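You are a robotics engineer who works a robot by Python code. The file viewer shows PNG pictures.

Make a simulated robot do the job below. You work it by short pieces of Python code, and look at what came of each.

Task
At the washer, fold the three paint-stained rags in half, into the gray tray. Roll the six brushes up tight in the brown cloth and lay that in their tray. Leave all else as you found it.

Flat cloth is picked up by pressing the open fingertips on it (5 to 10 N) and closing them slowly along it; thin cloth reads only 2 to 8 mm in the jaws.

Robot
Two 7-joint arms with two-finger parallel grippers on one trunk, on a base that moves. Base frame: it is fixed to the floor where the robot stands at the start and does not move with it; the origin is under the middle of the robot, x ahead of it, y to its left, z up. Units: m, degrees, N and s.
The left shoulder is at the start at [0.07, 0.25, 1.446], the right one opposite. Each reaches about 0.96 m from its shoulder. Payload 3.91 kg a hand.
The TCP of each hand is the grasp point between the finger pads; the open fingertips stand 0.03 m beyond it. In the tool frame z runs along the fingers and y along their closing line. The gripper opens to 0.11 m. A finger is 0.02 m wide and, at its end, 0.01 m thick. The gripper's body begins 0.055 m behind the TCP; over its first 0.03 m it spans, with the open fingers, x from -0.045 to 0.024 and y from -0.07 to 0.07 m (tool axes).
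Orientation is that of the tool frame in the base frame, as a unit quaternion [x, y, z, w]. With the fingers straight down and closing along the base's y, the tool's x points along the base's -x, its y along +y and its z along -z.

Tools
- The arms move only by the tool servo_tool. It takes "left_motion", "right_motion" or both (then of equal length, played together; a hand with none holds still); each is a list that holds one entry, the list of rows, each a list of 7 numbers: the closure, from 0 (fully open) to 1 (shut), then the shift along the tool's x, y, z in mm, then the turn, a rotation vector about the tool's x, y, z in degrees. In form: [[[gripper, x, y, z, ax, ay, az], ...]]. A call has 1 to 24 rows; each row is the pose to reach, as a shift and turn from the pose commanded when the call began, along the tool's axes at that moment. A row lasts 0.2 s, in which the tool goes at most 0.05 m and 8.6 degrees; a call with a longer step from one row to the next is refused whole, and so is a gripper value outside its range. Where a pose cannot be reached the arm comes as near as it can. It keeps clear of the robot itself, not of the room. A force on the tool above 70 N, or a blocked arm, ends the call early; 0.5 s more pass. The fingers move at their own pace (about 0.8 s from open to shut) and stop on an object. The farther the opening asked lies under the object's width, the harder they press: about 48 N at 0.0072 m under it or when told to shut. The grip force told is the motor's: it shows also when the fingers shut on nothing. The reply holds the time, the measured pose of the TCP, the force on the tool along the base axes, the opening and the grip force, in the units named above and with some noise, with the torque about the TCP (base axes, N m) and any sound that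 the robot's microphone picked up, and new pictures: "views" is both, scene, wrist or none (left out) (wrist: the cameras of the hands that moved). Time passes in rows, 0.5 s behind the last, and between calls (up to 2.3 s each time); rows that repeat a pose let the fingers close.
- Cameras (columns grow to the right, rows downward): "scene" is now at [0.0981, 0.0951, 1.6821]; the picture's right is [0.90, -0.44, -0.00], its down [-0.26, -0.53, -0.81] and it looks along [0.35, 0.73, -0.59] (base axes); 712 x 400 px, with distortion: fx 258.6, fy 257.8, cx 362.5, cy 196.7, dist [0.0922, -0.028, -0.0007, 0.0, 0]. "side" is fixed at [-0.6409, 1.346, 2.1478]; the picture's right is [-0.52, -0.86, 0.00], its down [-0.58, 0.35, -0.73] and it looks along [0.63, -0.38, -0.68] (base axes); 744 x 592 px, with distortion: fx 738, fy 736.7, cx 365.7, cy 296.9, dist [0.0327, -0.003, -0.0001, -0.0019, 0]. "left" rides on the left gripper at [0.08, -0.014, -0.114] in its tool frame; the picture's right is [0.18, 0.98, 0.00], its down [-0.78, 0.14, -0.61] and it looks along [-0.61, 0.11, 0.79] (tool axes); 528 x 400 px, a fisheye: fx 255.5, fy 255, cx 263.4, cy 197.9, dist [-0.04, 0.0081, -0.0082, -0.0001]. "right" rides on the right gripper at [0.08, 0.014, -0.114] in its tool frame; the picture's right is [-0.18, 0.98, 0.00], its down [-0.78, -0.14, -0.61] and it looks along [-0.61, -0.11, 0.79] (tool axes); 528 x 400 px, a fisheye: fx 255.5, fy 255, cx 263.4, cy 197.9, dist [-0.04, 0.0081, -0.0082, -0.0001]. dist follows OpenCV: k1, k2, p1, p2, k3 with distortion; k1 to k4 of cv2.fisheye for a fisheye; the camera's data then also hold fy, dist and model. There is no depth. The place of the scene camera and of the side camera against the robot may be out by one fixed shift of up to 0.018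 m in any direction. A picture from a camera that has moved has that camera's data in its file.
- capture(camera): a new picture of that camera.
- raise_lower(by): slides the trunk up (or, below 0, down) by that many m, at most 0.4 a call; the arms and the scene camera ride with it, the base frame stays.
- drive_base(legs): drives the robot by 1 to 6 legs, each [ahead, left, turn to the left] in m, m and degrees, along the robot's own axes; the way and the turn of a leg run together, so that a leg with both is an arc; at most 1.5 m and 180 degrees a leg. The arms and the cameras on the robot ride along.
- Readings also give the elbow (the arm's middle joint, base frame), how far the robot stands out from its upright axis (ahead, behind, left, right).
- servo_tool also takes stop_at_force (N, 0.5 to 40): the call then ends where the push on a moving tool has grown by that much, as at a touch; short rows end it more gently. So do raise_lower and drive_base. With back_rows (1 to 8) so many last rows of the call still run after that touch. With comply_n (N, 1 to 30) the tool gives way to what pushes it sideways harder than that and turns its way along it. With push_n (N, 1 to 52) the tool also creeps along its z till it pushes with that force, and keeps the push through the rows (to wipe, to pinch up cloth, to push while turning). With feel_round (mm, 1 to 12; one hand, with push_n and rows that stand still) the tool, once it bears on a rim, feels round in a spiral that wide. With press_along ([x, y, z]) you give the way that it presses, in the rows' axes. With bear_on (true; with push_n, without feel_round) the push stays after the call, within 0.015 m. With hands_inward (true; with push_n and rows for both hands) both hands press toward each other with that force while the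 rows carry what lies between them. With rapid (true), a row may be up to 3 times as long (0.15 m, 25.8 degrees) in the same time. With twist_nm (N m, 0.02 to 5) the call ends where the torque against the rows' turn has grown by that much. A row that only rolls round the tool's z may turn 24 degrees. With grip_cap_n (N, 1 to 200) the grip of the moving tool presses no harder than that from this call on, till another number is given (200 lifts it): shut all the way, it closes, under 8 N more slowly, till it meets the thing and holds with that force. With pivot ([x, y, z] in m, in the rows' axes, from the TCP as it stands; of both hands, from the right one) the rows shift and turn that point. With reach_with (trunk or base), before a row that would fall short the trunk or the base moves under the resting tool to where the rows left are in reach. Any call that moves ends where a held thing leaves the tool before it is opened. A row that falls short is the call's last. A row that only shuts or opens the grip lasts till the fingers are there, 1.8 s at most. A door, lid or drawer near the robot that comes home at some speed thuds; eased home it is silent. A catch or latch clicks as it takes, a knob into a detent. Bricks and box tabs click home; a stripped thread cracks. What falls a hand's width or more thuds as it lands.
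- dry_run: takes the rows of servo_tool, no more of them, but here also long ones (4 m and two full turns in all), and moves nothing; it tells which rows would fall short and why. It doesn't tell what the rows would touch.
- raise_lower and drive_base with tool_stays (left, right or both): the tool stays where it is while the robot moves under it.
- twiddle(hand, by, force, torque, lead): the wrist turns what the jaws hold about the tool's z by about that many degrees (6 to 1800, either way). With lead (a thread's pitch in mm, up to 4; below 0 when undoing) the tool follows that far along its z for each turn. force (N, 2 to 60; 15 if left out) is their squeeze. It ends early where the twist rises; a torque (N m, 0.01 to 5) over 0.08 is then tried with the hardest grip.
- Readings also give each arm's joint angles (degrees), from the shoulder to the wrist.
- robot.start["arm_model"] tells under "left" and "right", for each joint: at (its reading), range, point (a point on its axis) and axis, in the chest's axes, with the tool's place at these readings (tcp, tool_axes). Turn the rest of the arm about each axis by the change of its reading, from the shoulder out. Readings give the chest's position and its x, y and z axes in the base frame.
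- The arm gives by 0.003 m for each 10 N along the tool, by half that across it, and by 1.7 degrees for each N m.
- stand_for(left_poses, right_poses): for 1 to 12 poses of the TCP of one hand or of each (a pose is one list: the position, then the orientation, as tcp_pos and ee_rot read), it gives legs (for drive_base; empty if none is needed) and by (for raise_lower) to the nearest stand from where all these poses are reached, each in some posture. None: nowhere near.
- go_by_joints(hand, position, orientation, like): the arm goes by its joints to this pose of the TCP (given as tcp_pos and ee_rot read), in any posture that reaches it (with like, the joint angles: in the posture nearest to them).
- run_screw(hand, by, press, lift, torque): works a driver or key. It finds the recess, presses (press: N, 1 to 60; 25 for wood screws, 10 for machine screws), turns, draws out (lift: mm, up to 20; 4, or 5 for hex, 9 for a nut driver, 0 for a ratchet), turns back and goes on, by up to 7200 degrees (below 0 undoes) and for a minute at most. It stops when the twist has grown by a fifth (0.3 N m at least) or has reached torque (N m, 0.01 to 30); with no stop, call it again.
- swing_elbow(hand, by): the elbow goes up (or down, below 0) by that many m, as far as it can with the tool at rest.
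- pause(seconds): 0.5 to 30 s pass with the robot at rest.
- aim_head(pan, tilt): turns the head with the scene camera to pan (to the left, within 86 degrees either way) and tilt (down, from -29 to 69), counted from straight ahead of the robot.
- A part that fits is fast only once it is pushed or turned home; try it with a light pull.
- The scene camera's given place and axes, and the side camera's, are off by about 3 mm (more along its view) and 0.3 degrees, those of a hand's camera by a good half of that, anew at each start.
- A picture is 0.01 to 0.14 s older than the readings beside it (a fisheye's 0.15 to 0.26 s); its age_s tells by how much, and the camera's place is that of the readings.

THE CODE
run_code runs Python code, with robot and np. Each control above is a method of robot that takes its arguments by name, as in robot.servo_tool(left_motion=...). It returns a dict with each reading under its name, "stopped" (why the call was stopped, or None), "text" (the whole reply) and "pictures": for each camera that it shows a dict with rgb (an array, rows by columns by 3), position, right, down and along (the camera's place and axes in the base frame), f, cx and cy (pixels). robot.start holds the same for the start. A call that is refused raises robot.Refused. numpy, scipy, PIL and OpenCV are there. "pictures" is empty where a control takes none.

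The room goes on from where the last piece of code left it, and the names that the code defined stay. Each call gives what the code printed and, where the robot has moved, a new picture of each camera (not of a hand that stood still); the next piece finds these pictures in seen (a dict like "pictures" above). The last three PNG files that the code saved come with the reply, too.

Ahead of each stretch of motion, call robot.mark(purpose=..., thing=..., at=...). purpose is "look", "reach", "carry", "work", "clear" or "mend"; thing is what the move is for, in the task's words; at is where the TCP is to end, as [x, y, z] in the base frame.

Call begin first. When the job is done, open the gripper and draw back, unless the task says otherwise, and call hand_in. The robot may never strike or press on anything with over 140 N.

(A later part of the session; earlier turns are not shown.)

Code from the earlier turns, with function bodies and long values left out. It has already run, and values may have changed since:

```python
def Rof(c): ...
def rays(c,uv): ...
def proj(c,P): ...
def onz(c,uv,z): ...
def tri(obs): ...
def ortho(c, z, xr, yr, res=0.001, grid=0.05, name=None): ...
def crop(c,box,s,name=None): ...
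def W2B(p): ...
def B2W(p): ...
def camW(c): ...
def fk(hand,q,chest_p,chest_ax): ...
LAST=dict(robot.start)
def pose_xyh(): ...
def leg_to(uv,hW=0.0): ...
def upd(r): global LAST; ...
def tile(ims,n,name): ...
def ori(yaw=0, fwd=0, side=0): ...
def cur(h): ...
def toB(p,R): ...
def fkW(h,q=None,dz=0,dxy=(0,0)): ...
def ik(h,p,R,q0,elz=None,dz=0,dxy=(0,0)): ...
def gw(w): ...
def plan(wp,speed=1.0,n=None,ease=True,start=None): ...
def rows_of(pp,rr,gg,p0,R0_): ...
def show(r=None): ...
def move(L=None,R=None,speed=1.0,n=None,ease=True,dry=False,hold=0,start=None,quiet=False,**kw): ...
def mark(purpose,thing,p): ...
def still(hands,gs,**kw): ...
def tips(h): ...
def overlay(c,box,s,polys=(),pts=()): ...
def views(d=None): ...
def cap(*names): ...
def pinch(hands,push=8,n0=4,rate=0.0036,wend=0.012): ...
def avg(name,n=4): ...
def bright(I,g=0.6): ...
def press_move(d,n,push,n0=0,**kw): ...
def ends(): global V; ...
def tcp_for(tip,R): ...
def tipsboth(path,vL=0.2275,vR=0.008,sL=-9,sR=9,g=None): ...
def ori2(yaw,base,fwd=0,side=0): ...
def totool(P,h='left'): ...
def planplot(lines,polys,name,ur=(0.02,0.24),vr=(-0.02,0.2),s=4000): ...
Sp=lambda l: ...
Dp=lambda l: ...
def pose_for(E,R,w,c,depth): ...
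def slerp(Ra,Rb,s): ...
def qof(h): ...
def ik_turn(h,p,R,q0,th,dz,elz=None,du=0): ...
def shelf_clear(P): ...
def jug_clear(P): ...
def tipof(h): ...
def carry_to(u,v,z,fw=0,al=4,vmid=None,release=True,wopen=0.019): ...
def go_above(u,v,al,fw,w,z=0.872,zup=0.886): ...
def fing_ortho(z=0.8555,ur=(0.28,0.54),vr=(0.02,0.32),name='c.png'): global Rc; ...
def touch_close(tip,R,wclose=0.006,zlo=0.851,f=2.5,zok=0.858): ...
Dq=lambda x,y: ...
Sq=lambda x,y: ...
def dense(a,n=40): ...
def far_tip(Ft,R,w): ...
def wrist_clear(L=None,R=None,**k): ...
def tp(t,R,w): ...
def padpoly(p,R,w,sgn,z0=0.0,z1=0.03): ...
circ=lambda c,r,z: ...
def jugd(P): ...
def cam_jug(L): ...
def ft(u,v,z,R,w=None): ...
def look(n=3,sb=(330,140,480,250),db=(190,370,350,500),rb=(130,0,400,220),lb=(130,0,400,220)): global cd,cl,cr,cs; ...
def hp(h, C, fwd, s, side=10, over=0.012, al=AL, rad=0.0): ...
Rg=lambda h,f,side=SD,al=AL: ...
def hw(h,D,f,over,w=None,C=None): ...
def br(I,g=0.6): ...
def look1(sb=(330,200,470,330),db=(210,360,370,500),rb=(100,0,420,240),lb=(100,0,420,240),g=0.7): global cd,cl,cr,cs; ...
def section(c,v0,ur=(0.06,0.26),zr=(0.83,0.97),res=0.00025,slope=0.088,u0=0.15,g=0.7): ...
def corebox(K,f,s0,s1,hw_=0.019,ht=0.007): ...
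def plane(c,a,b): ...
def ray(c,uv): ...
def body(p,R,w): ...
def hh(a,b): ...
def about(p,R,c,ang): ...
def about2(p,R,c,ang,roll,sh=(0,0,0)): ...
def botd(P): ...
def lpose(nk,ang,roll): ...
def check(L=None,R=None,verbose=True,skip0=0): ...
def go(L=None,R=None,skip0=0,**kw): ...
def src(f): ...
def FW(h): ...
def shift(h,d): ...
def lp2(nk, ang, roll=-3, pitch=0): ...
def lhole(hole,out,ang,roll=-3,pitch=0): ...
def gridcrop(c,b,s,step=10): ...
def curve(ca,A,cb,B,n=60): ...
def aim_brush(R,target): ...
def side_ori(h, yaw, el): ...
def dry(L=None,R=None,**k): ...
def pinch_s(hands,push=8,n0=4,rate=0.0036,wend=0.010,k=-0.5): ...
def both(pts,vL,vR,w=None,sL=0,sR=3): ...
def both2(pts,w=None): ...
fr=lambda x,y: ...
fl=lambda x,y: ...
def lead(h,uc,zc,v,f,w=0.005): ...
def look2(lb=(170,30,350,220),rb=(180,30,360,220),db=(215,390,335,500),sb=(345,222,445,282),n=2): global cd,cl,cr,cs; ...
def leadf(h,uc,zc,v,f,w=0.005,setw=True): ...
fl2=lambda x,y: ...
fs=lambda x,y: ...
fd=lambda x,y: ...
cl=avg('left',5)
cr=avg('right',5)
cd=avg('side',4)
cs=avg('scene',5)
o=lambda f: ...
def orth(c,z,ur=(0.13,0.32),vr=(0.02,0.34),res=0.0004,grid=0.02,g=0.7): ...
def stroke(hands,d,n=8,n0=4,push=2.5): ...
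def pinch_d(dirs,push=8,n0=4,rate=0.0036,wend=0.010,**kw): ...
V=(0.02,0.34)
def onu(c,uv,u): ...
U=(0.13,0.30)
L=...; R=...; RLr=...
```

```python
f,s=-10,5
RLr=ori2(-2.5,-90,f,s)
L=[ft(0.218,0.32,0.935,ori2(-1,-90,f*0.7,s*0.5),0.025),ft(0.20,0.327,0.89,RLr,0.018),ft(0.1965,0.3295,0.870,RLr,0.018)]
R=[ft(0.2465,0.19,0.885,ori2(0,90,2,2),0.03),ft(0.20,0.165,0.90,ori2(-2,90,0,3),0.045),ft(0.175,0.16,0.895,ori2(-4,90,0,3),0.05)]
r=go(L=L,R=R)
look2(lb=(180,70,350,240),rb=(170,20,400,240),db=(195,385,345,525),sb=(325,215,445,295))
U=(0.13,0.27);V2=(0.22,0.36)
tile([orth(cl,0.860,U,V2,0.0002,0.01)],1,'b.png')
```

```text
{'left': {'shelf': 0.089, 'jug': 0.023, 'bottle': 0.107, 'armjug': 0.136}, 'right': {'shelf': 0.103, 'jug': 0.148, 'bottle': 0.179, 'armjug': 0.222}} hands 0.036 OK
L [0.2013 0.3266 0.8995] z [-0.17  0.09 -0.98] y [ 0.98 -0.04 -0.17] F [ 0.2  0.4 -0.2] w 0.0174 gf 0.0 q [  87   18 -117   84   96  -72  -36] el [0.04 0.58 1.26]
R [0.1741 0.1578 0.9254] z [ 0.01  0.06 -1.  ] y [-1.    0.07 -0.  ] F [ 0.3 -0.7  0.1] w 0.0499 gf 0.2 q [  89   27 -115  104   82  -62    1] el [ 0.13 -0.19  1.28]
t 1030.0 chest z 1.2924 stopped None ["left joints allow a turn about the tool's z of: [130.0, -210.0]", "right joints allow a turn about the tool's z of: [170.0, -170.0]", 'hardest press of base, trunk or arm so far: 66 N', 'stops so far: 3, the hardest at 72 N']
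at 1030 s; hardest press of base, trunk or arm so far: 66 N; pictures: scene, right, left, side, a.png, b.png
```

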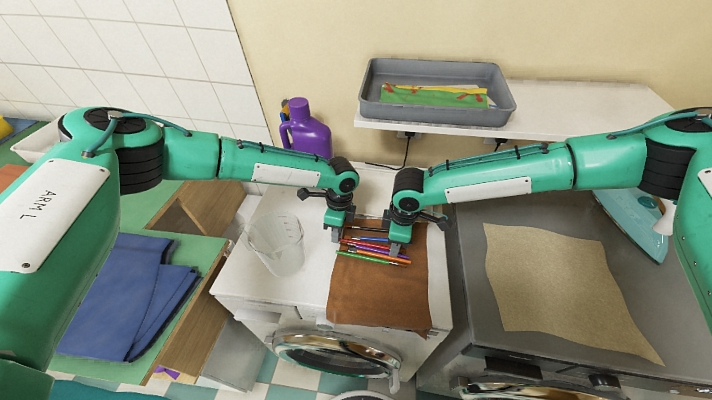

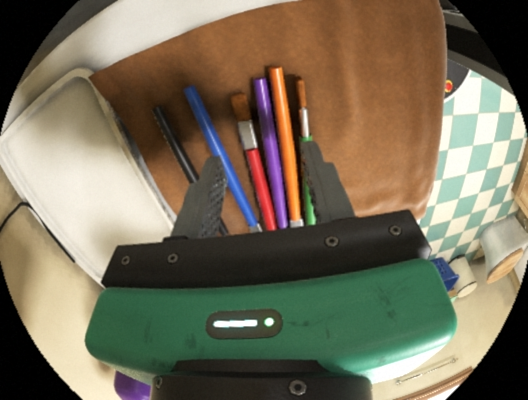

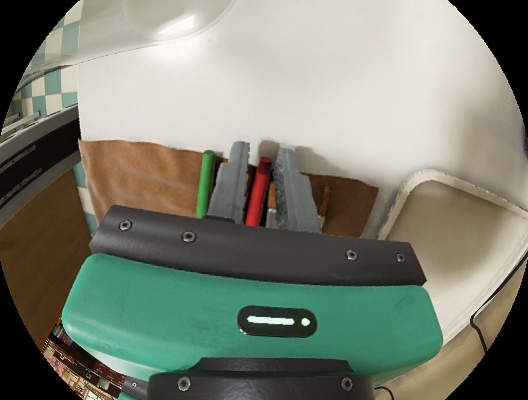

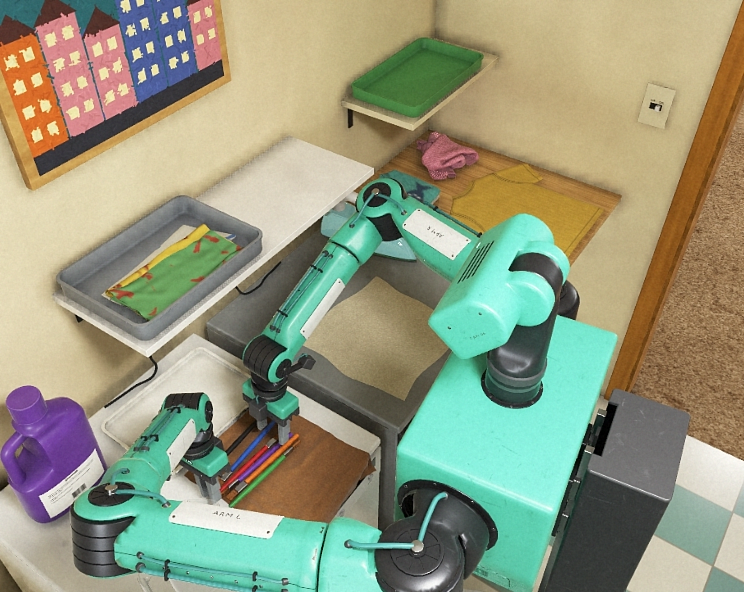

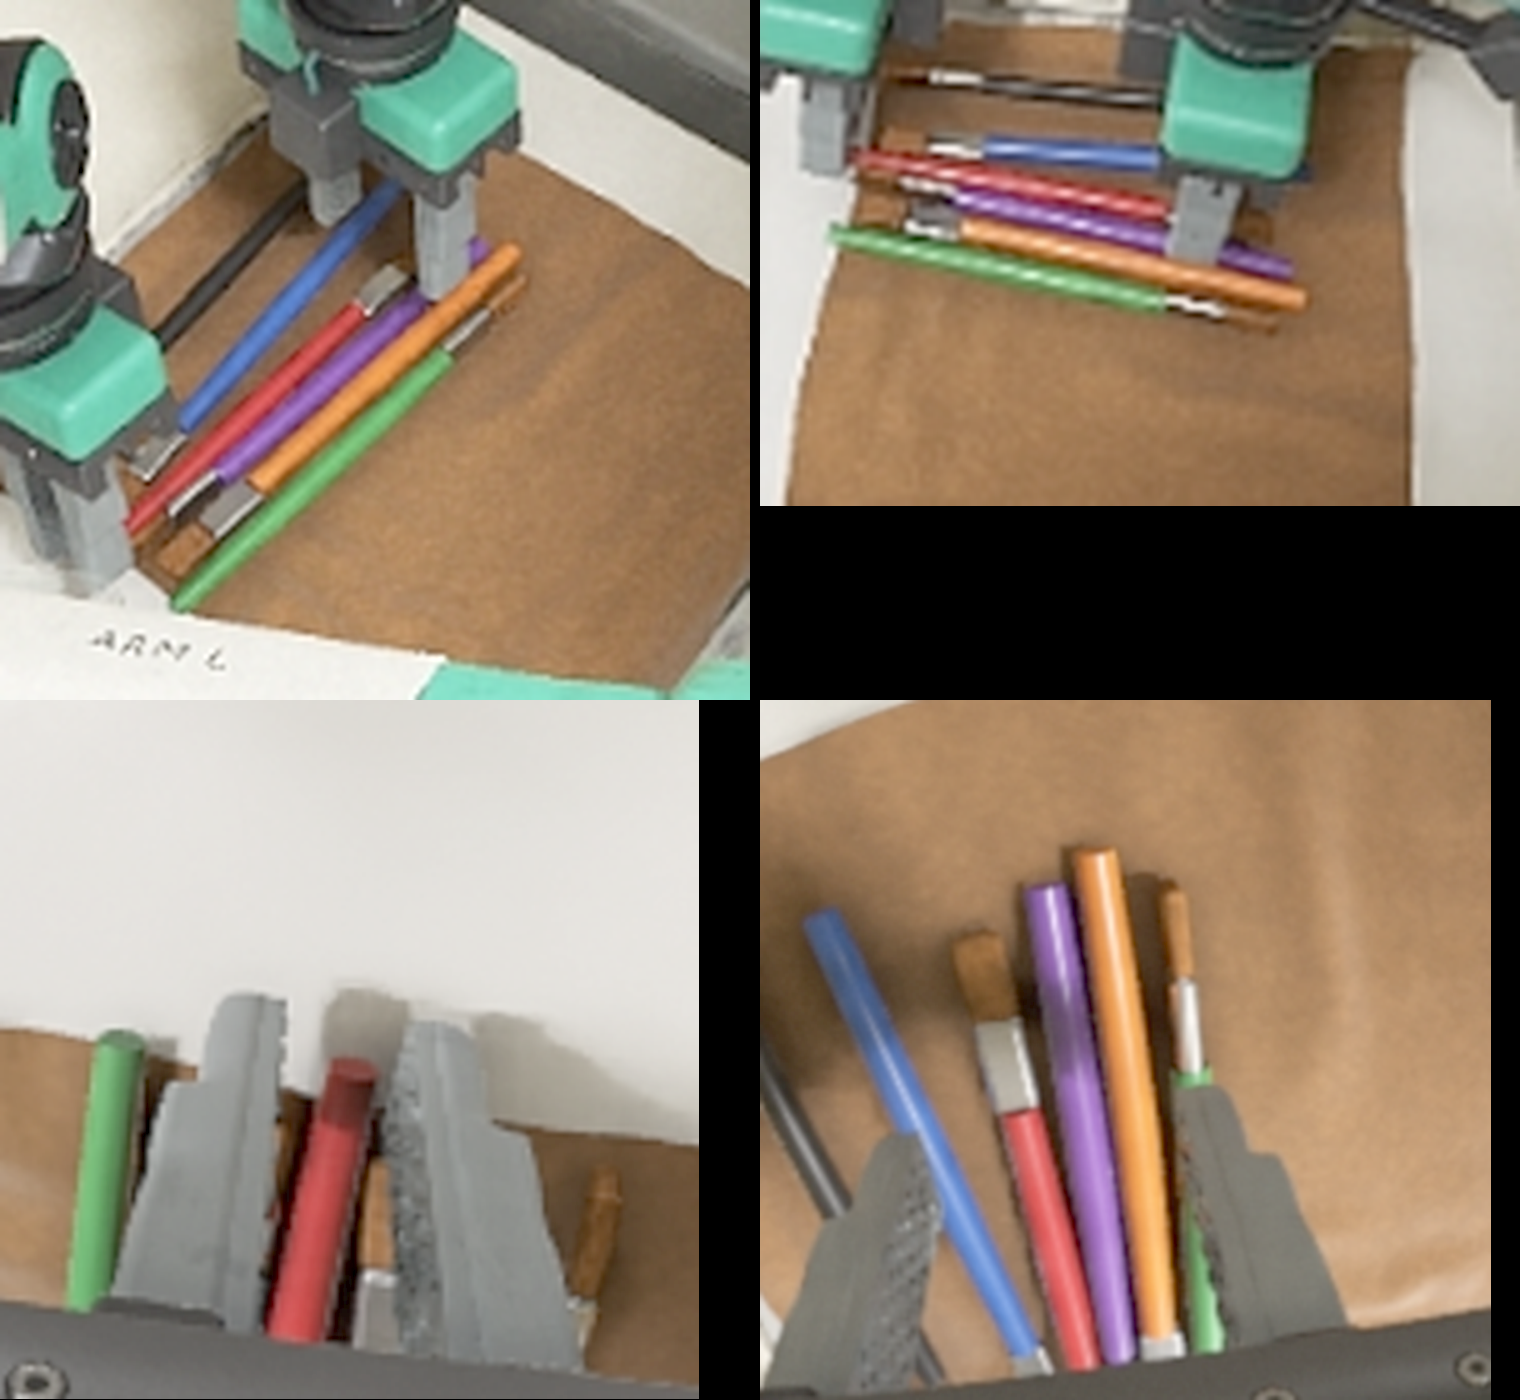

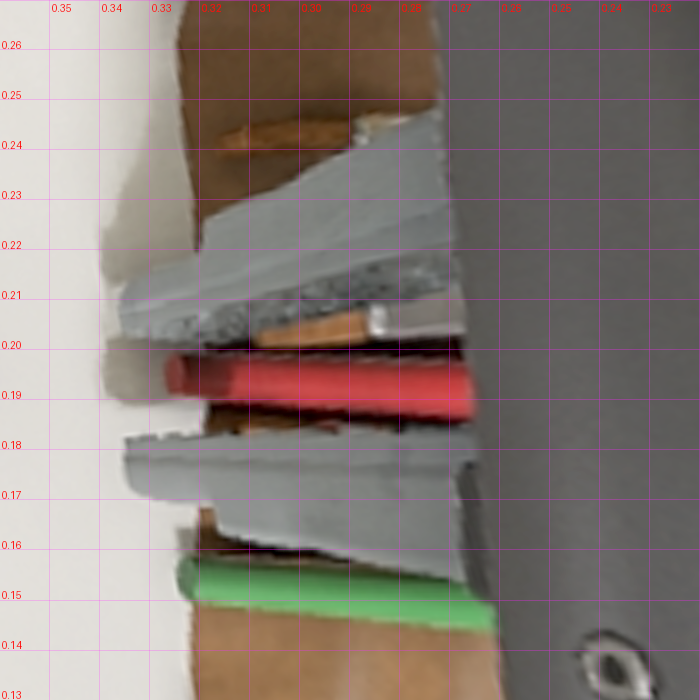

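```python
r=go(L=[ft(0.195,0.327,0.858,RLr,0.018)],n=3,stop_at_force=3,quiet=True); print(tipof('left'))
r=still(['left'],[1.0],grip_cap_n=16)
if 0.005<LAST['left_grip_width']<0.014:
    mark('mend','red brush',(0.215,0.322,0.888))
    RL2=ori2(1.5,-90,-10,5)
    r=go(L=[ft(0.207,0.3265,0.859,ori2(0,-90,-10,5)),ft(0.213,0.321,0.8585,RL2)],n=6,grip_cap_n=16)
look2(lb=(180,70,350,240),rb=(130,20,360,240),db=(195,385,345,525),sb=(325,215,445,295))
```

```text
{'left': {'shelf': 0.12, 'jug': 0.024, 'bottle': 0.121, 'armjug': 0.126}} hands 0.069 OK
[0.1948 0.3267 0.8578]
L [0.2    0.3234 0.8875] z [-0.17  0.1  -0.98] y [ 0.98 -0.05 -0.17] F [ 0.2  0.2 -0.2] w 0.0113 gf 16.9 q [  86   17 -117   83   95  -71  -36] el [0.05 0.57 1.26]
R [0.1744 0.1577 0.9253] z [ 0.    0.05 -1.  ] y [-1.    0.07 -0.  ] F [ 0.4 -0.4 -0.2] w 0.0499 gf 0.0 q [  89   27 -115  104   82  -62    1] el [ 0.13 -0.19  1.28]
t 1031.9 chest z 1.2924 stopped None ["left joints allow a turn about the tool's z of: [130.0, -210.0]", 'hardest press of base, trunk or arm so far: 66 N', 'stops so far: 3, the hardest at 72 N']
{'left': {'shelf': 0.112, 'jug': 0.029, 'bottle': 0.107, 'armjug': 0.122}} hands 0.066 OK
L [0.2184 0.3187 0.8876] z [-0.18  0.08 -0.98] y [ 0.98  0.02 -0.18] F [-0.   0.4 -0.2] w 0.011 gf 17.0 q [  85   15 -116   78   96  -72  -35] el [0.05 0.56 1.25]
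R [0.1744 0.1576 0.9253] z [ 0.    0.05 -1.  ] y [-1.    0.07 -0.  ] F [ 0.5 -0.4  0. ] w 0.0499 gf 0.0 q [  89   27 -115  104   82  -62    1] el [ 0.13 -0.19  1.28]
t 1033.5 chest z 1.2925 stopped None ["left joints allow a turn about the tool's z of: [130.0, -210.0]", 'hardest press of base, trunk or arm so far: 66 N', 'stops so far: 3, the hardest at 72 N']
at 1033 s; hardest press of base, trunk or arm so far: 66 N; pictures: scene, left, side, a.png
```

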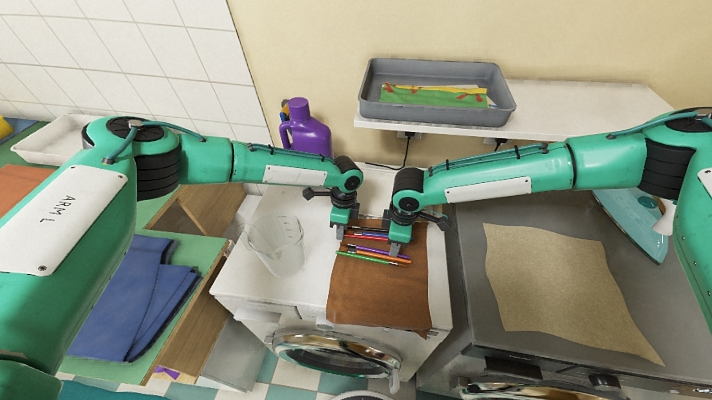

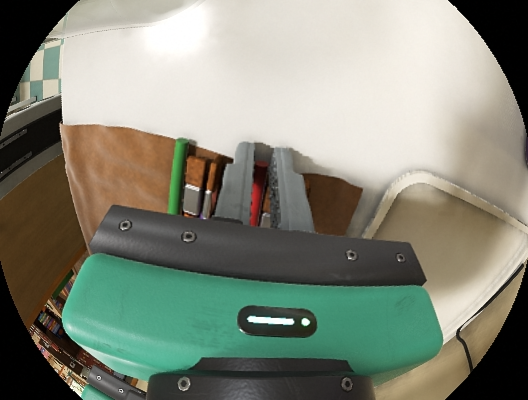

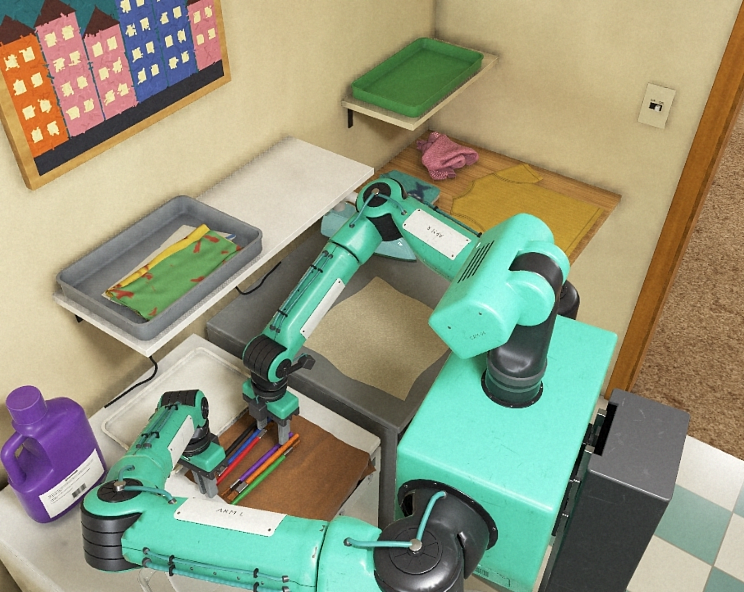

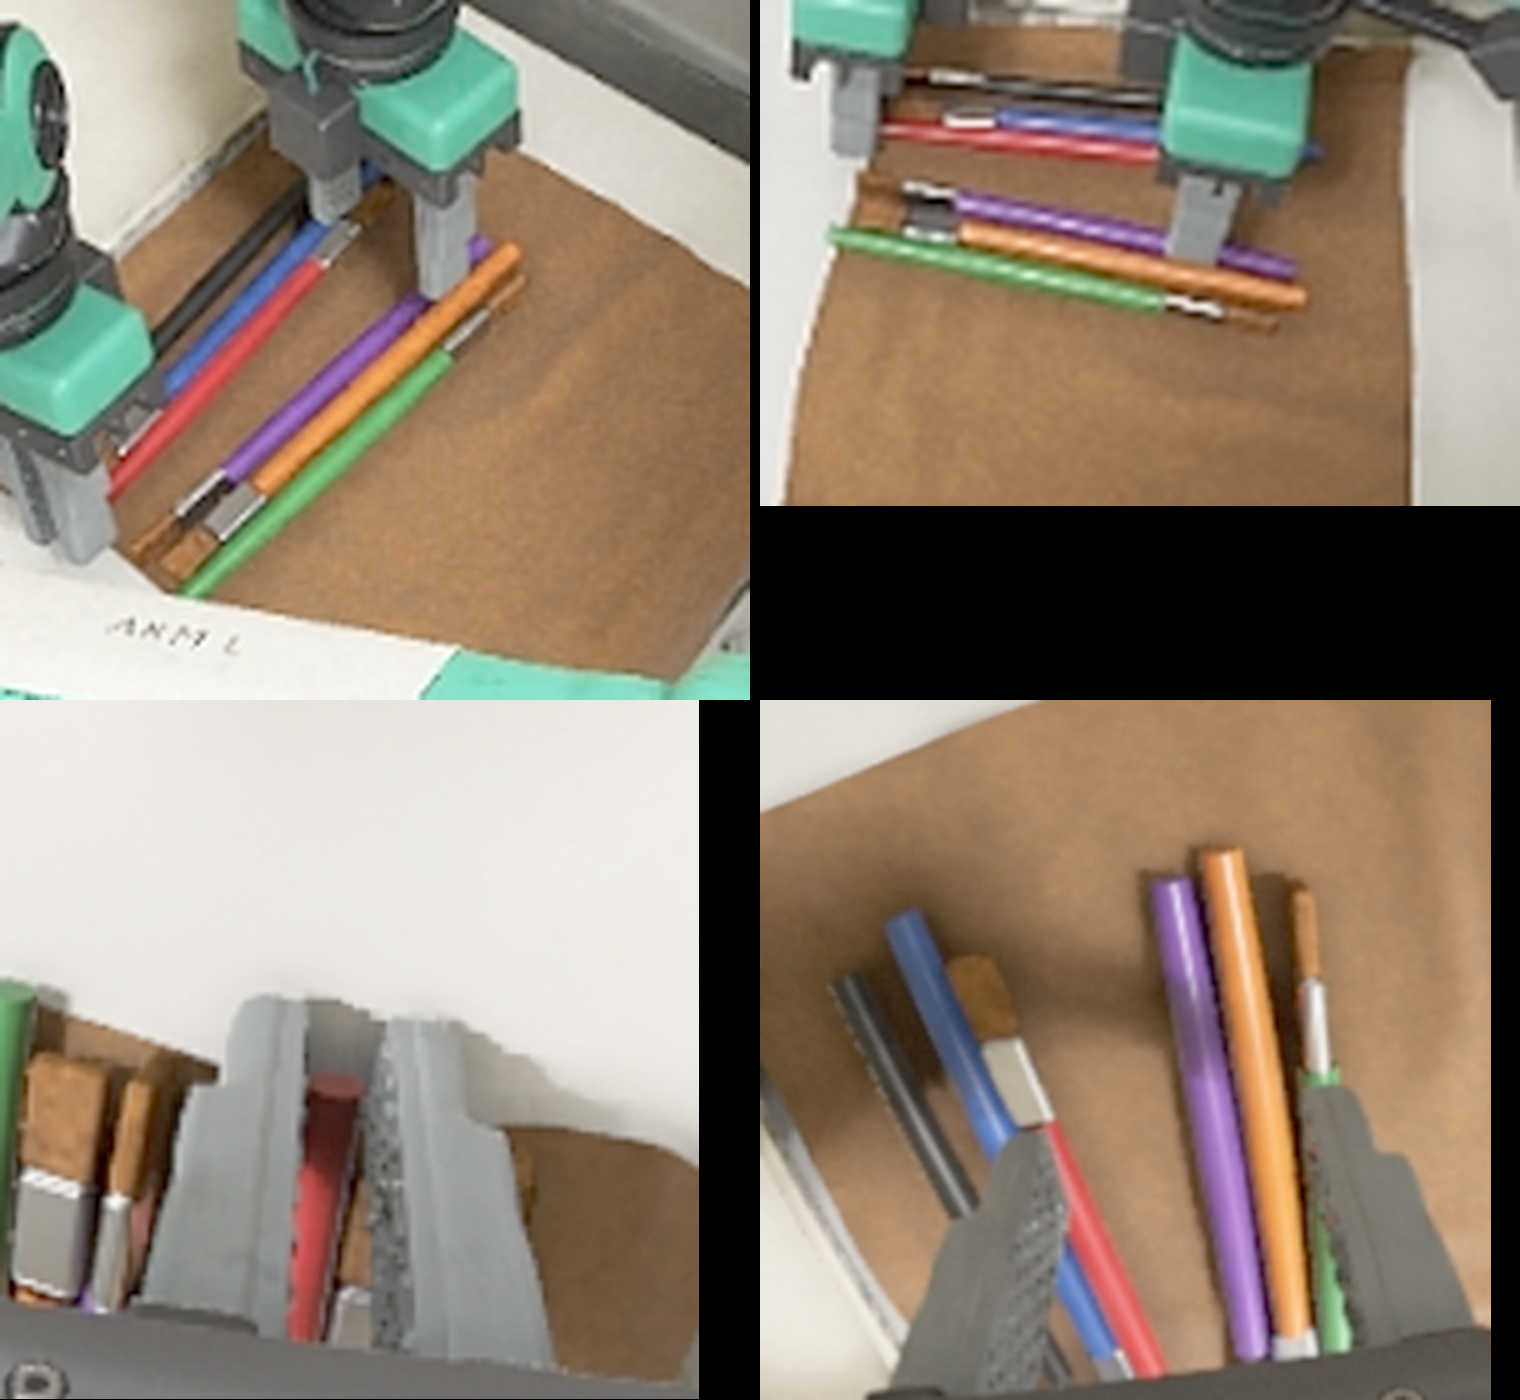

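```python
mark('reach','three brushes',(0.161,0.216,0.881))
r=go(L=[ft(0.213,0.3225,0.8585,RL2,0.016)],n=2,grip_cap_n=200,quiet=True)
RB=ori2(-4.5,90,0,0)
L=[ft(0.215,0.326,0.88,RL2,0.018),ft(0.232,0.335,0.92,ori2(0,-90,-3,-3),0.022),ft(0.245,0.345,0.935,ori2(0,-90,0,-8),0.024)]
R=[ft(0.172,0.165,0.893,ori2(-4,90,0,2),0.048),ft(0.163,0.205,0.885,RB,0.047),ft(0.1612,0.215,0.866,RB,0.047)]
r=go(L=L,R=R)
look2(lb=(120,70,330,240),rb=(150,20,380,240),db=(195,385,345,525),sb=(325,215,445,295))
U=(0.12,0.29)
tile([orth(cl,0.861,U,V,0.00035),orth(cr,0.855,U,V,0.00035)],2,'b.png')
```

```text
{'left': {'shelf': 0.112, 'jug': 0.038, 'bottle': 0.106, 'armjug': 0.121}} hands 0.067 OK
{'left': {'shelf': 0.093, 'jug': 0.022, 'bottle': 0.085, 'armjug': 0.148}, 'right': {'shelf': 0.164, 'jug': 0.109, 'bottle': 0.223, 'armjug': 0.19}} hands 0.054 OK
L [0.2457 0.3484 0.9647] z [-0.   -0.14 -0.99] y [ 1.  0. -0.] F [ 0.   0.5 -0.6] w 0.0229 gf 0.0 q [  90   27 -110   88   96  -63  -39] el [0.01 0.64 1.29]
R [0.1609 0.216  0.8958] z [ 0.  0. -1.] y [-1.    0.08 -0.  ] F [ 0.6 -0.5 -0.1] w 0.047 gf 0.0 q [  85   17 -115   97   81  -64    6] el [ 0.14 -0.12  1.25]
t 1036.3 chest z 1.2935 stopped None ["left joints allow a turn about the tool's z of: [130.0, -220.0]", "right joints allow a turn about the tool's z of: [170.0, -170.0]", 'hardest press of base, trunk or arm so far: 66 N', 'stops so far: 3, the hardest at 72 N']
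at 1036 s; hardest press of base, trunk or arm so far: 66 N; pictures: scene, right, left, side, a.png, b.png
```

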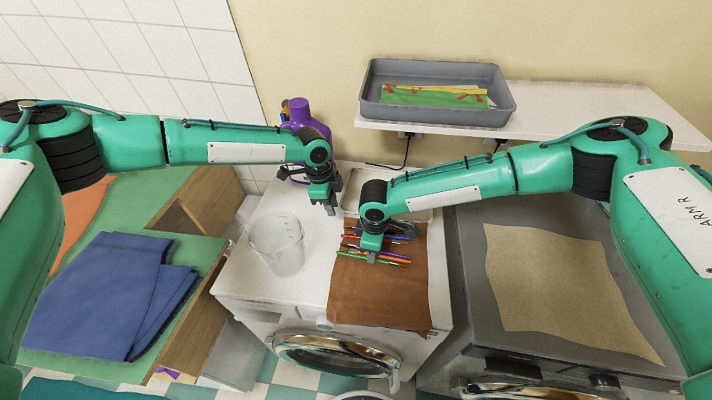

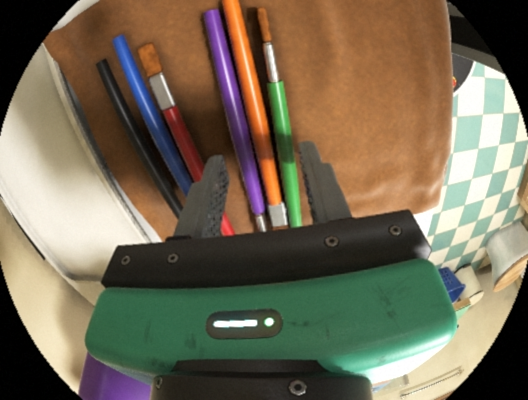

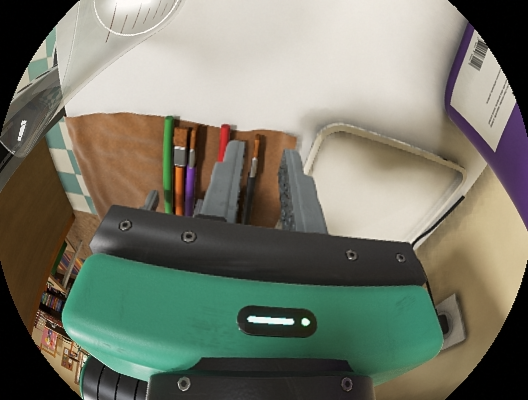

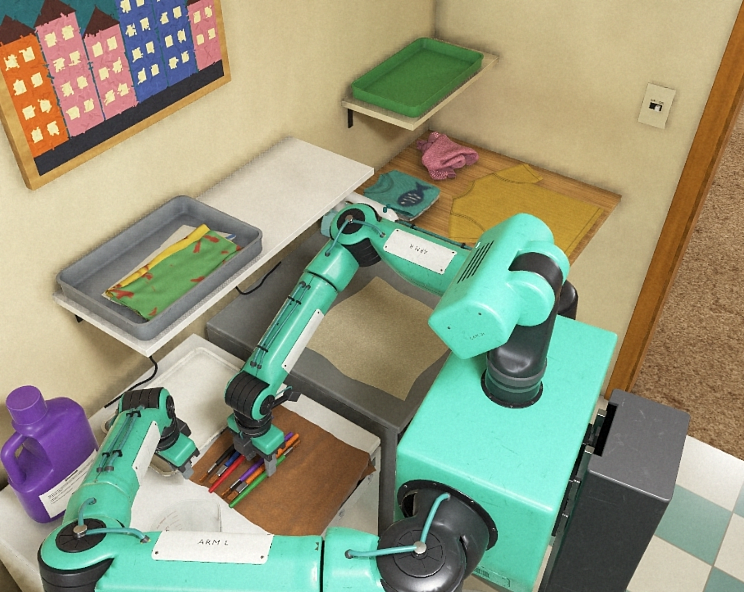

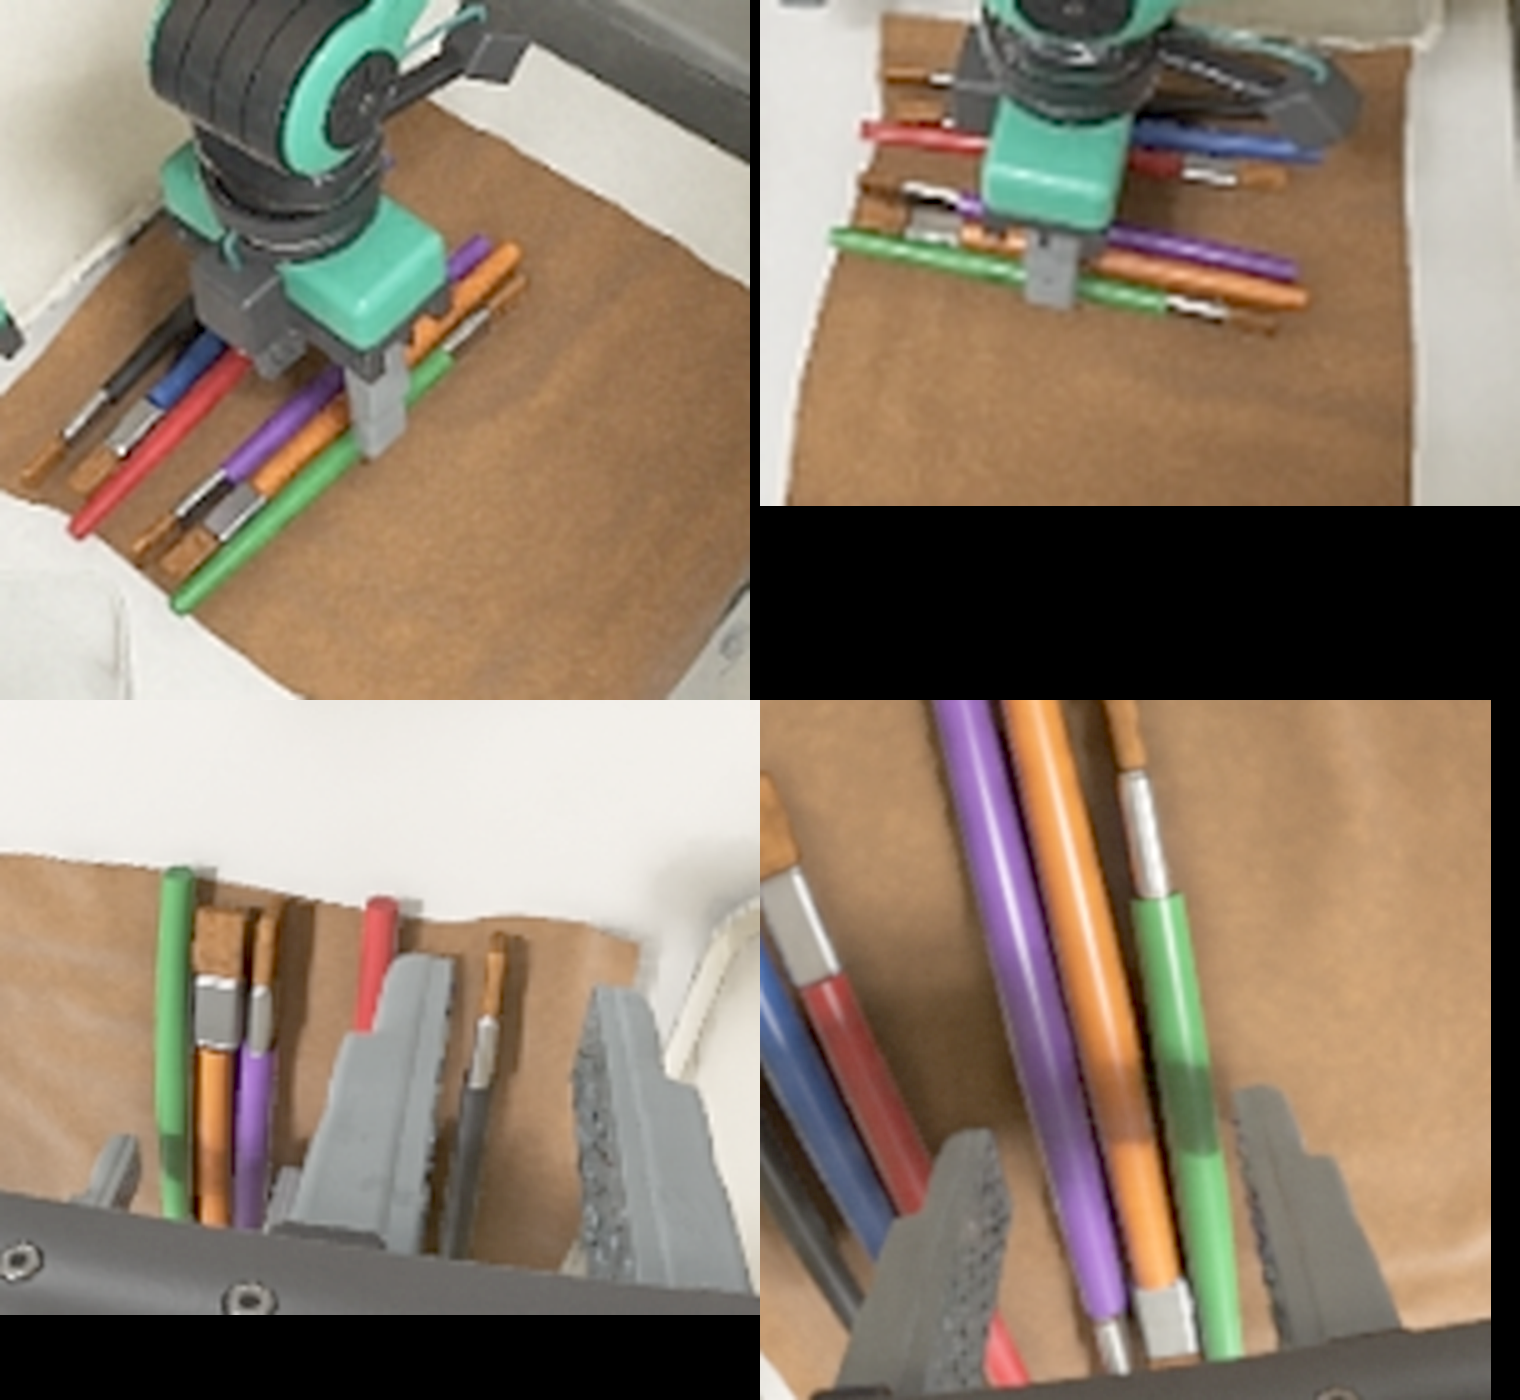

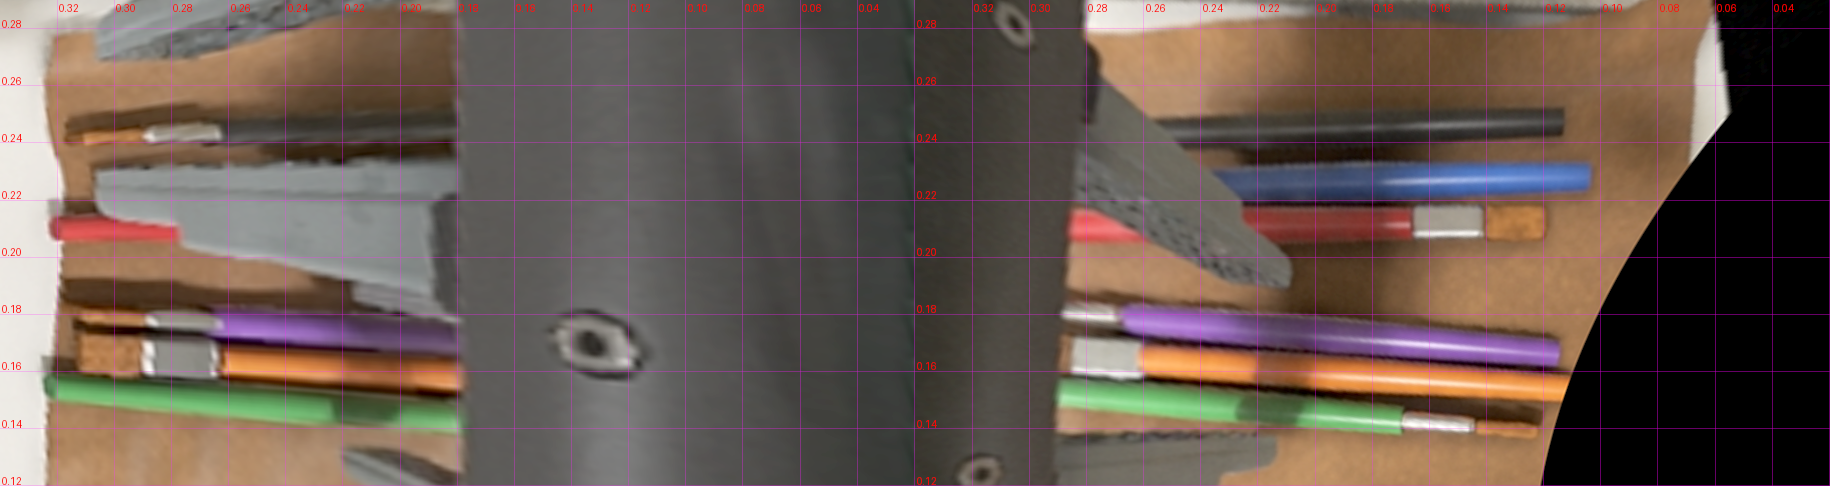

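```python
r=go(R=[ft(0.1605,0.216,0.8512,RB,0.046)],n=3,stop_at_force=4,quiet=True); print(tipof('right'))
r=still(['right'],[1.0],grip_cap_n=18)
w=LAST['right_grip_width']
if 0.03<w<0.04:
    mark('carry','three brushes',(0.177,0.194,0.881))
    RB2=ori2(1,90,0,0)
    r=go(R=[ft(0.163,0.213,0.857,ori2(-3.5,90,0,0)),ft(0.175,0.196,0.857,RB2),ft(0.1765,0.194,0.8515,RB2)],n=7,grip_cap_n=18)
look2(lb=(120,70,330,240),rb=(150,20,380,240),db=(195,385,345,525),sb=(325,215,445,295))
```

```text
{'right': {'shelf': 0.167, 'jug': 0.108, 'bottle': 0.223, 'armjug': 0.181}} hands 0.074 OK
[0.1604 0.215  0.8513]
L [0.2456 0.3488 0.9647] z [-0.   -0.14 -0.99] y [ 1.    0.   -0.01] F [ 0.2  0.8 -0.1] w 0.0229 gf 0.0 q [  90   27 -110   88   96  -63  -39] el [0.01 0.64 1.28]
R [0.1604 0.2153 0.8814] z [-0.01 -0.   -1.  ] y [-1.    0.08  0.01] F [ 0.3 -0.3 -0.2] w 0.0368 gf 14.4 q [  84   17 -116   96   80  -63    5] el [ 0.14 -0.11  1.24]
t 1042.9 chest z 1.2932 stopped None ["right joints allow a turn about the tool's z of: [170.0, -170.0]", 'hardest press of base, trunk or arm so far: 66 N', 'stops so far: 3, the hardest at 72 N']
{'right': {'shelf': 0.164, 'jug': 0.121, 'bottle': 0.222, 'armjug': 0.193}} hands 0.079 OK
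L [0.2458 0.3489 0.9646] z [-0.   -0.14 -0.99] y [ 1.    0.   -0.01] F [ 0.2  0.6 -0.4] w 0.0229 gf 0.1 q [  90   27 -110   88   96  -63  -39] el [0.01 0.64 1.28]
R [0.1769 0.1941 0.8814] z [ 0. -0. -1.] y [-1.   -0.02 -0.  ] F [ 0.5 -0.2 -0.6] w 0.0368 gf 14.2 q [  85   19 -117   96   81  -62   -3] el [ 0.14 -0.13  1.25]
t 1045.3 chest z 1.2934 stopped None ["right joints allow a turn about the tool's z of: [180.0, -170.0]", 'hardest press of base, trunk or arm so far: 66 N', 'stops so far: 3, the hardest at 72 N']
at 1047 s; hardest press of base, trunk or arm so far: 66 N; pictures: scene, right, side, a.png
```

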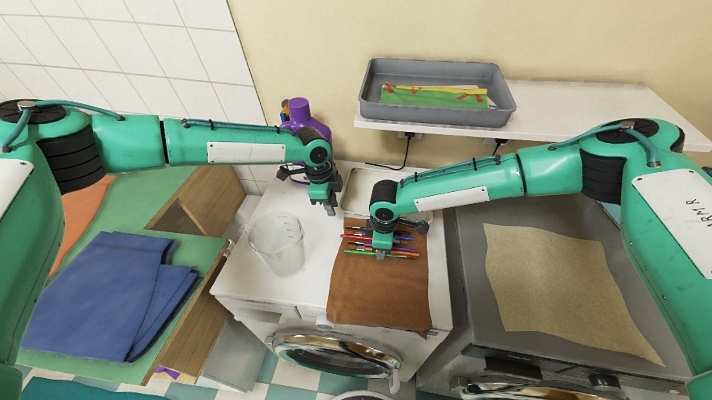

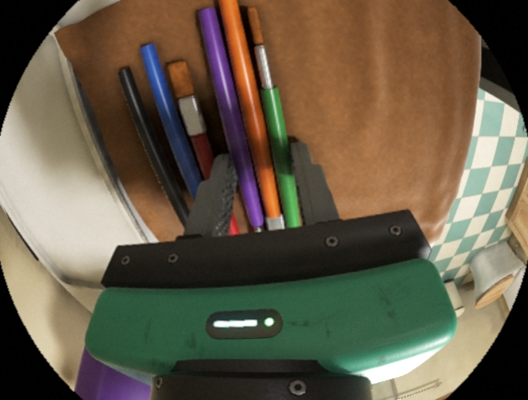

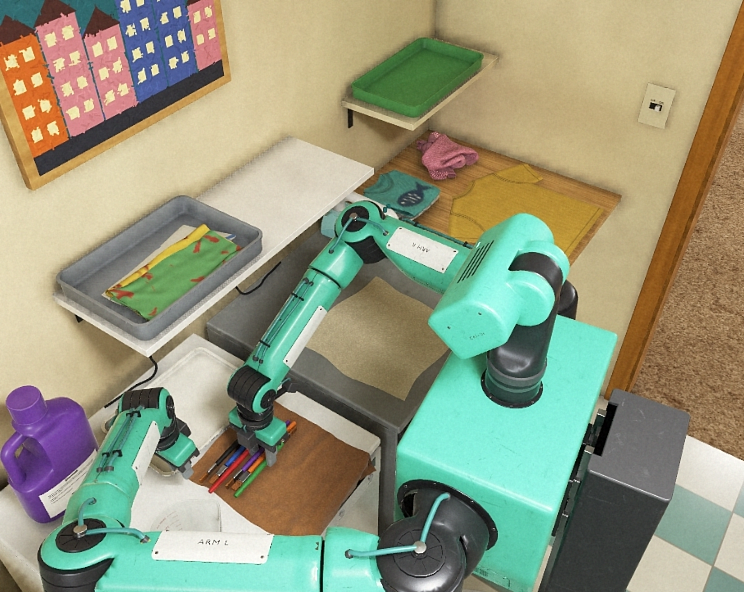

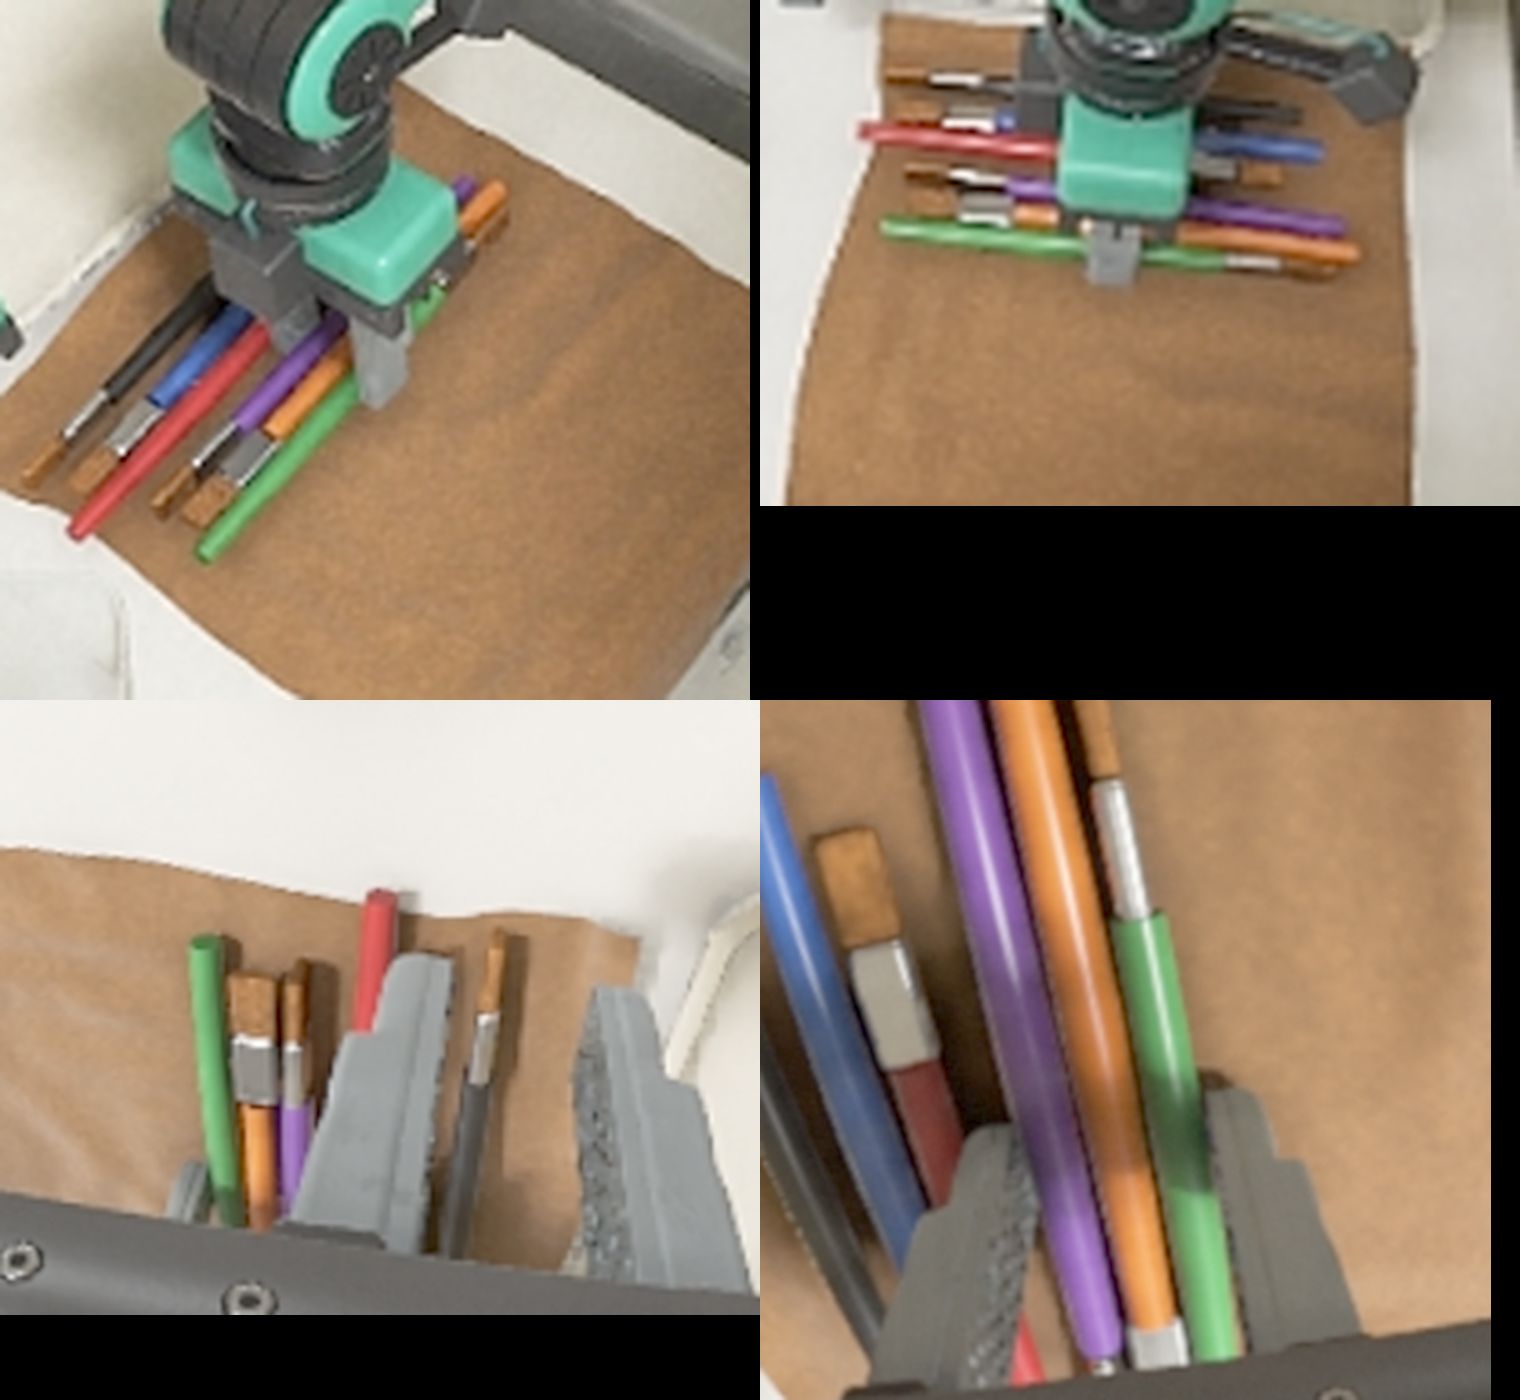

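```python
mark('reach','three brushes',(0.233,0.213,0.881))
r=go(R=[ft(0.1785,0.194,0.8515,RB2,0.0445)],n=3,grip_cap_n=200,quiet=True)
RT3=ori2(1,90,0,0)
r=go(R=[ft(0.179,0.195,0.872,RB2,0.0445),ft(0.225,0.21,0.88,RT3,0.048),ft(0.2325,0.213,0.866,RT3,0.048)])
look2(lb=(120,70,330,240),rb=(150,20,380,240),db=(195,385,345,525),sb=(325,215,445,295))
U=(0.13,0.30)
tile([orth(cl,0.861,U,V,0.00035),orth(cr,0.855,U,V,0.00035)],2,'b.png')
```

```text
{'right': {'shelf': 0.162, 'jug': 0.133, 'bottle': 0.222, 'armjug': 0.202}} hands 0.086 OK
{'right': {'shelf': 0.115, 'jug': 0.13, 'bottle': 0.173, 'armjug': 0.207}} hands 0.058 OK
L [0.2456 0.3488 0.965 ] z [-0.   -0.14 -0.99] y [ 1.  0. -0.] F [ 0.2  0.4 -0.5] w 0.0229 gf 0.0 q [  90   27 -110   88   96  -64  -39] el [0.01 0.64 1.28]
R [0.2324 0.2143 0.8959] z [-0. -0. -1.] y [-1.   -0.02  0.  ] F [ 0.4 -0.6  0.1] w 0.047 gf 0.0 q [  85   16 -114   85   87  -64  -12] el [ 0.14 -0.11  1.25]
t 1049.1 chest z 1.292 stopped None ["right joints allow a turn about the tool's z of: [180.0, -150.0]", 'hardest press of base, trunk or arm so far: 66 N', 'stops so far: 3, the hardest at 72 N']
at 1049 s; hardest press of base, trunk or arm so far: 66 N; pictures: scene, right, side, a.png, b.png
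```

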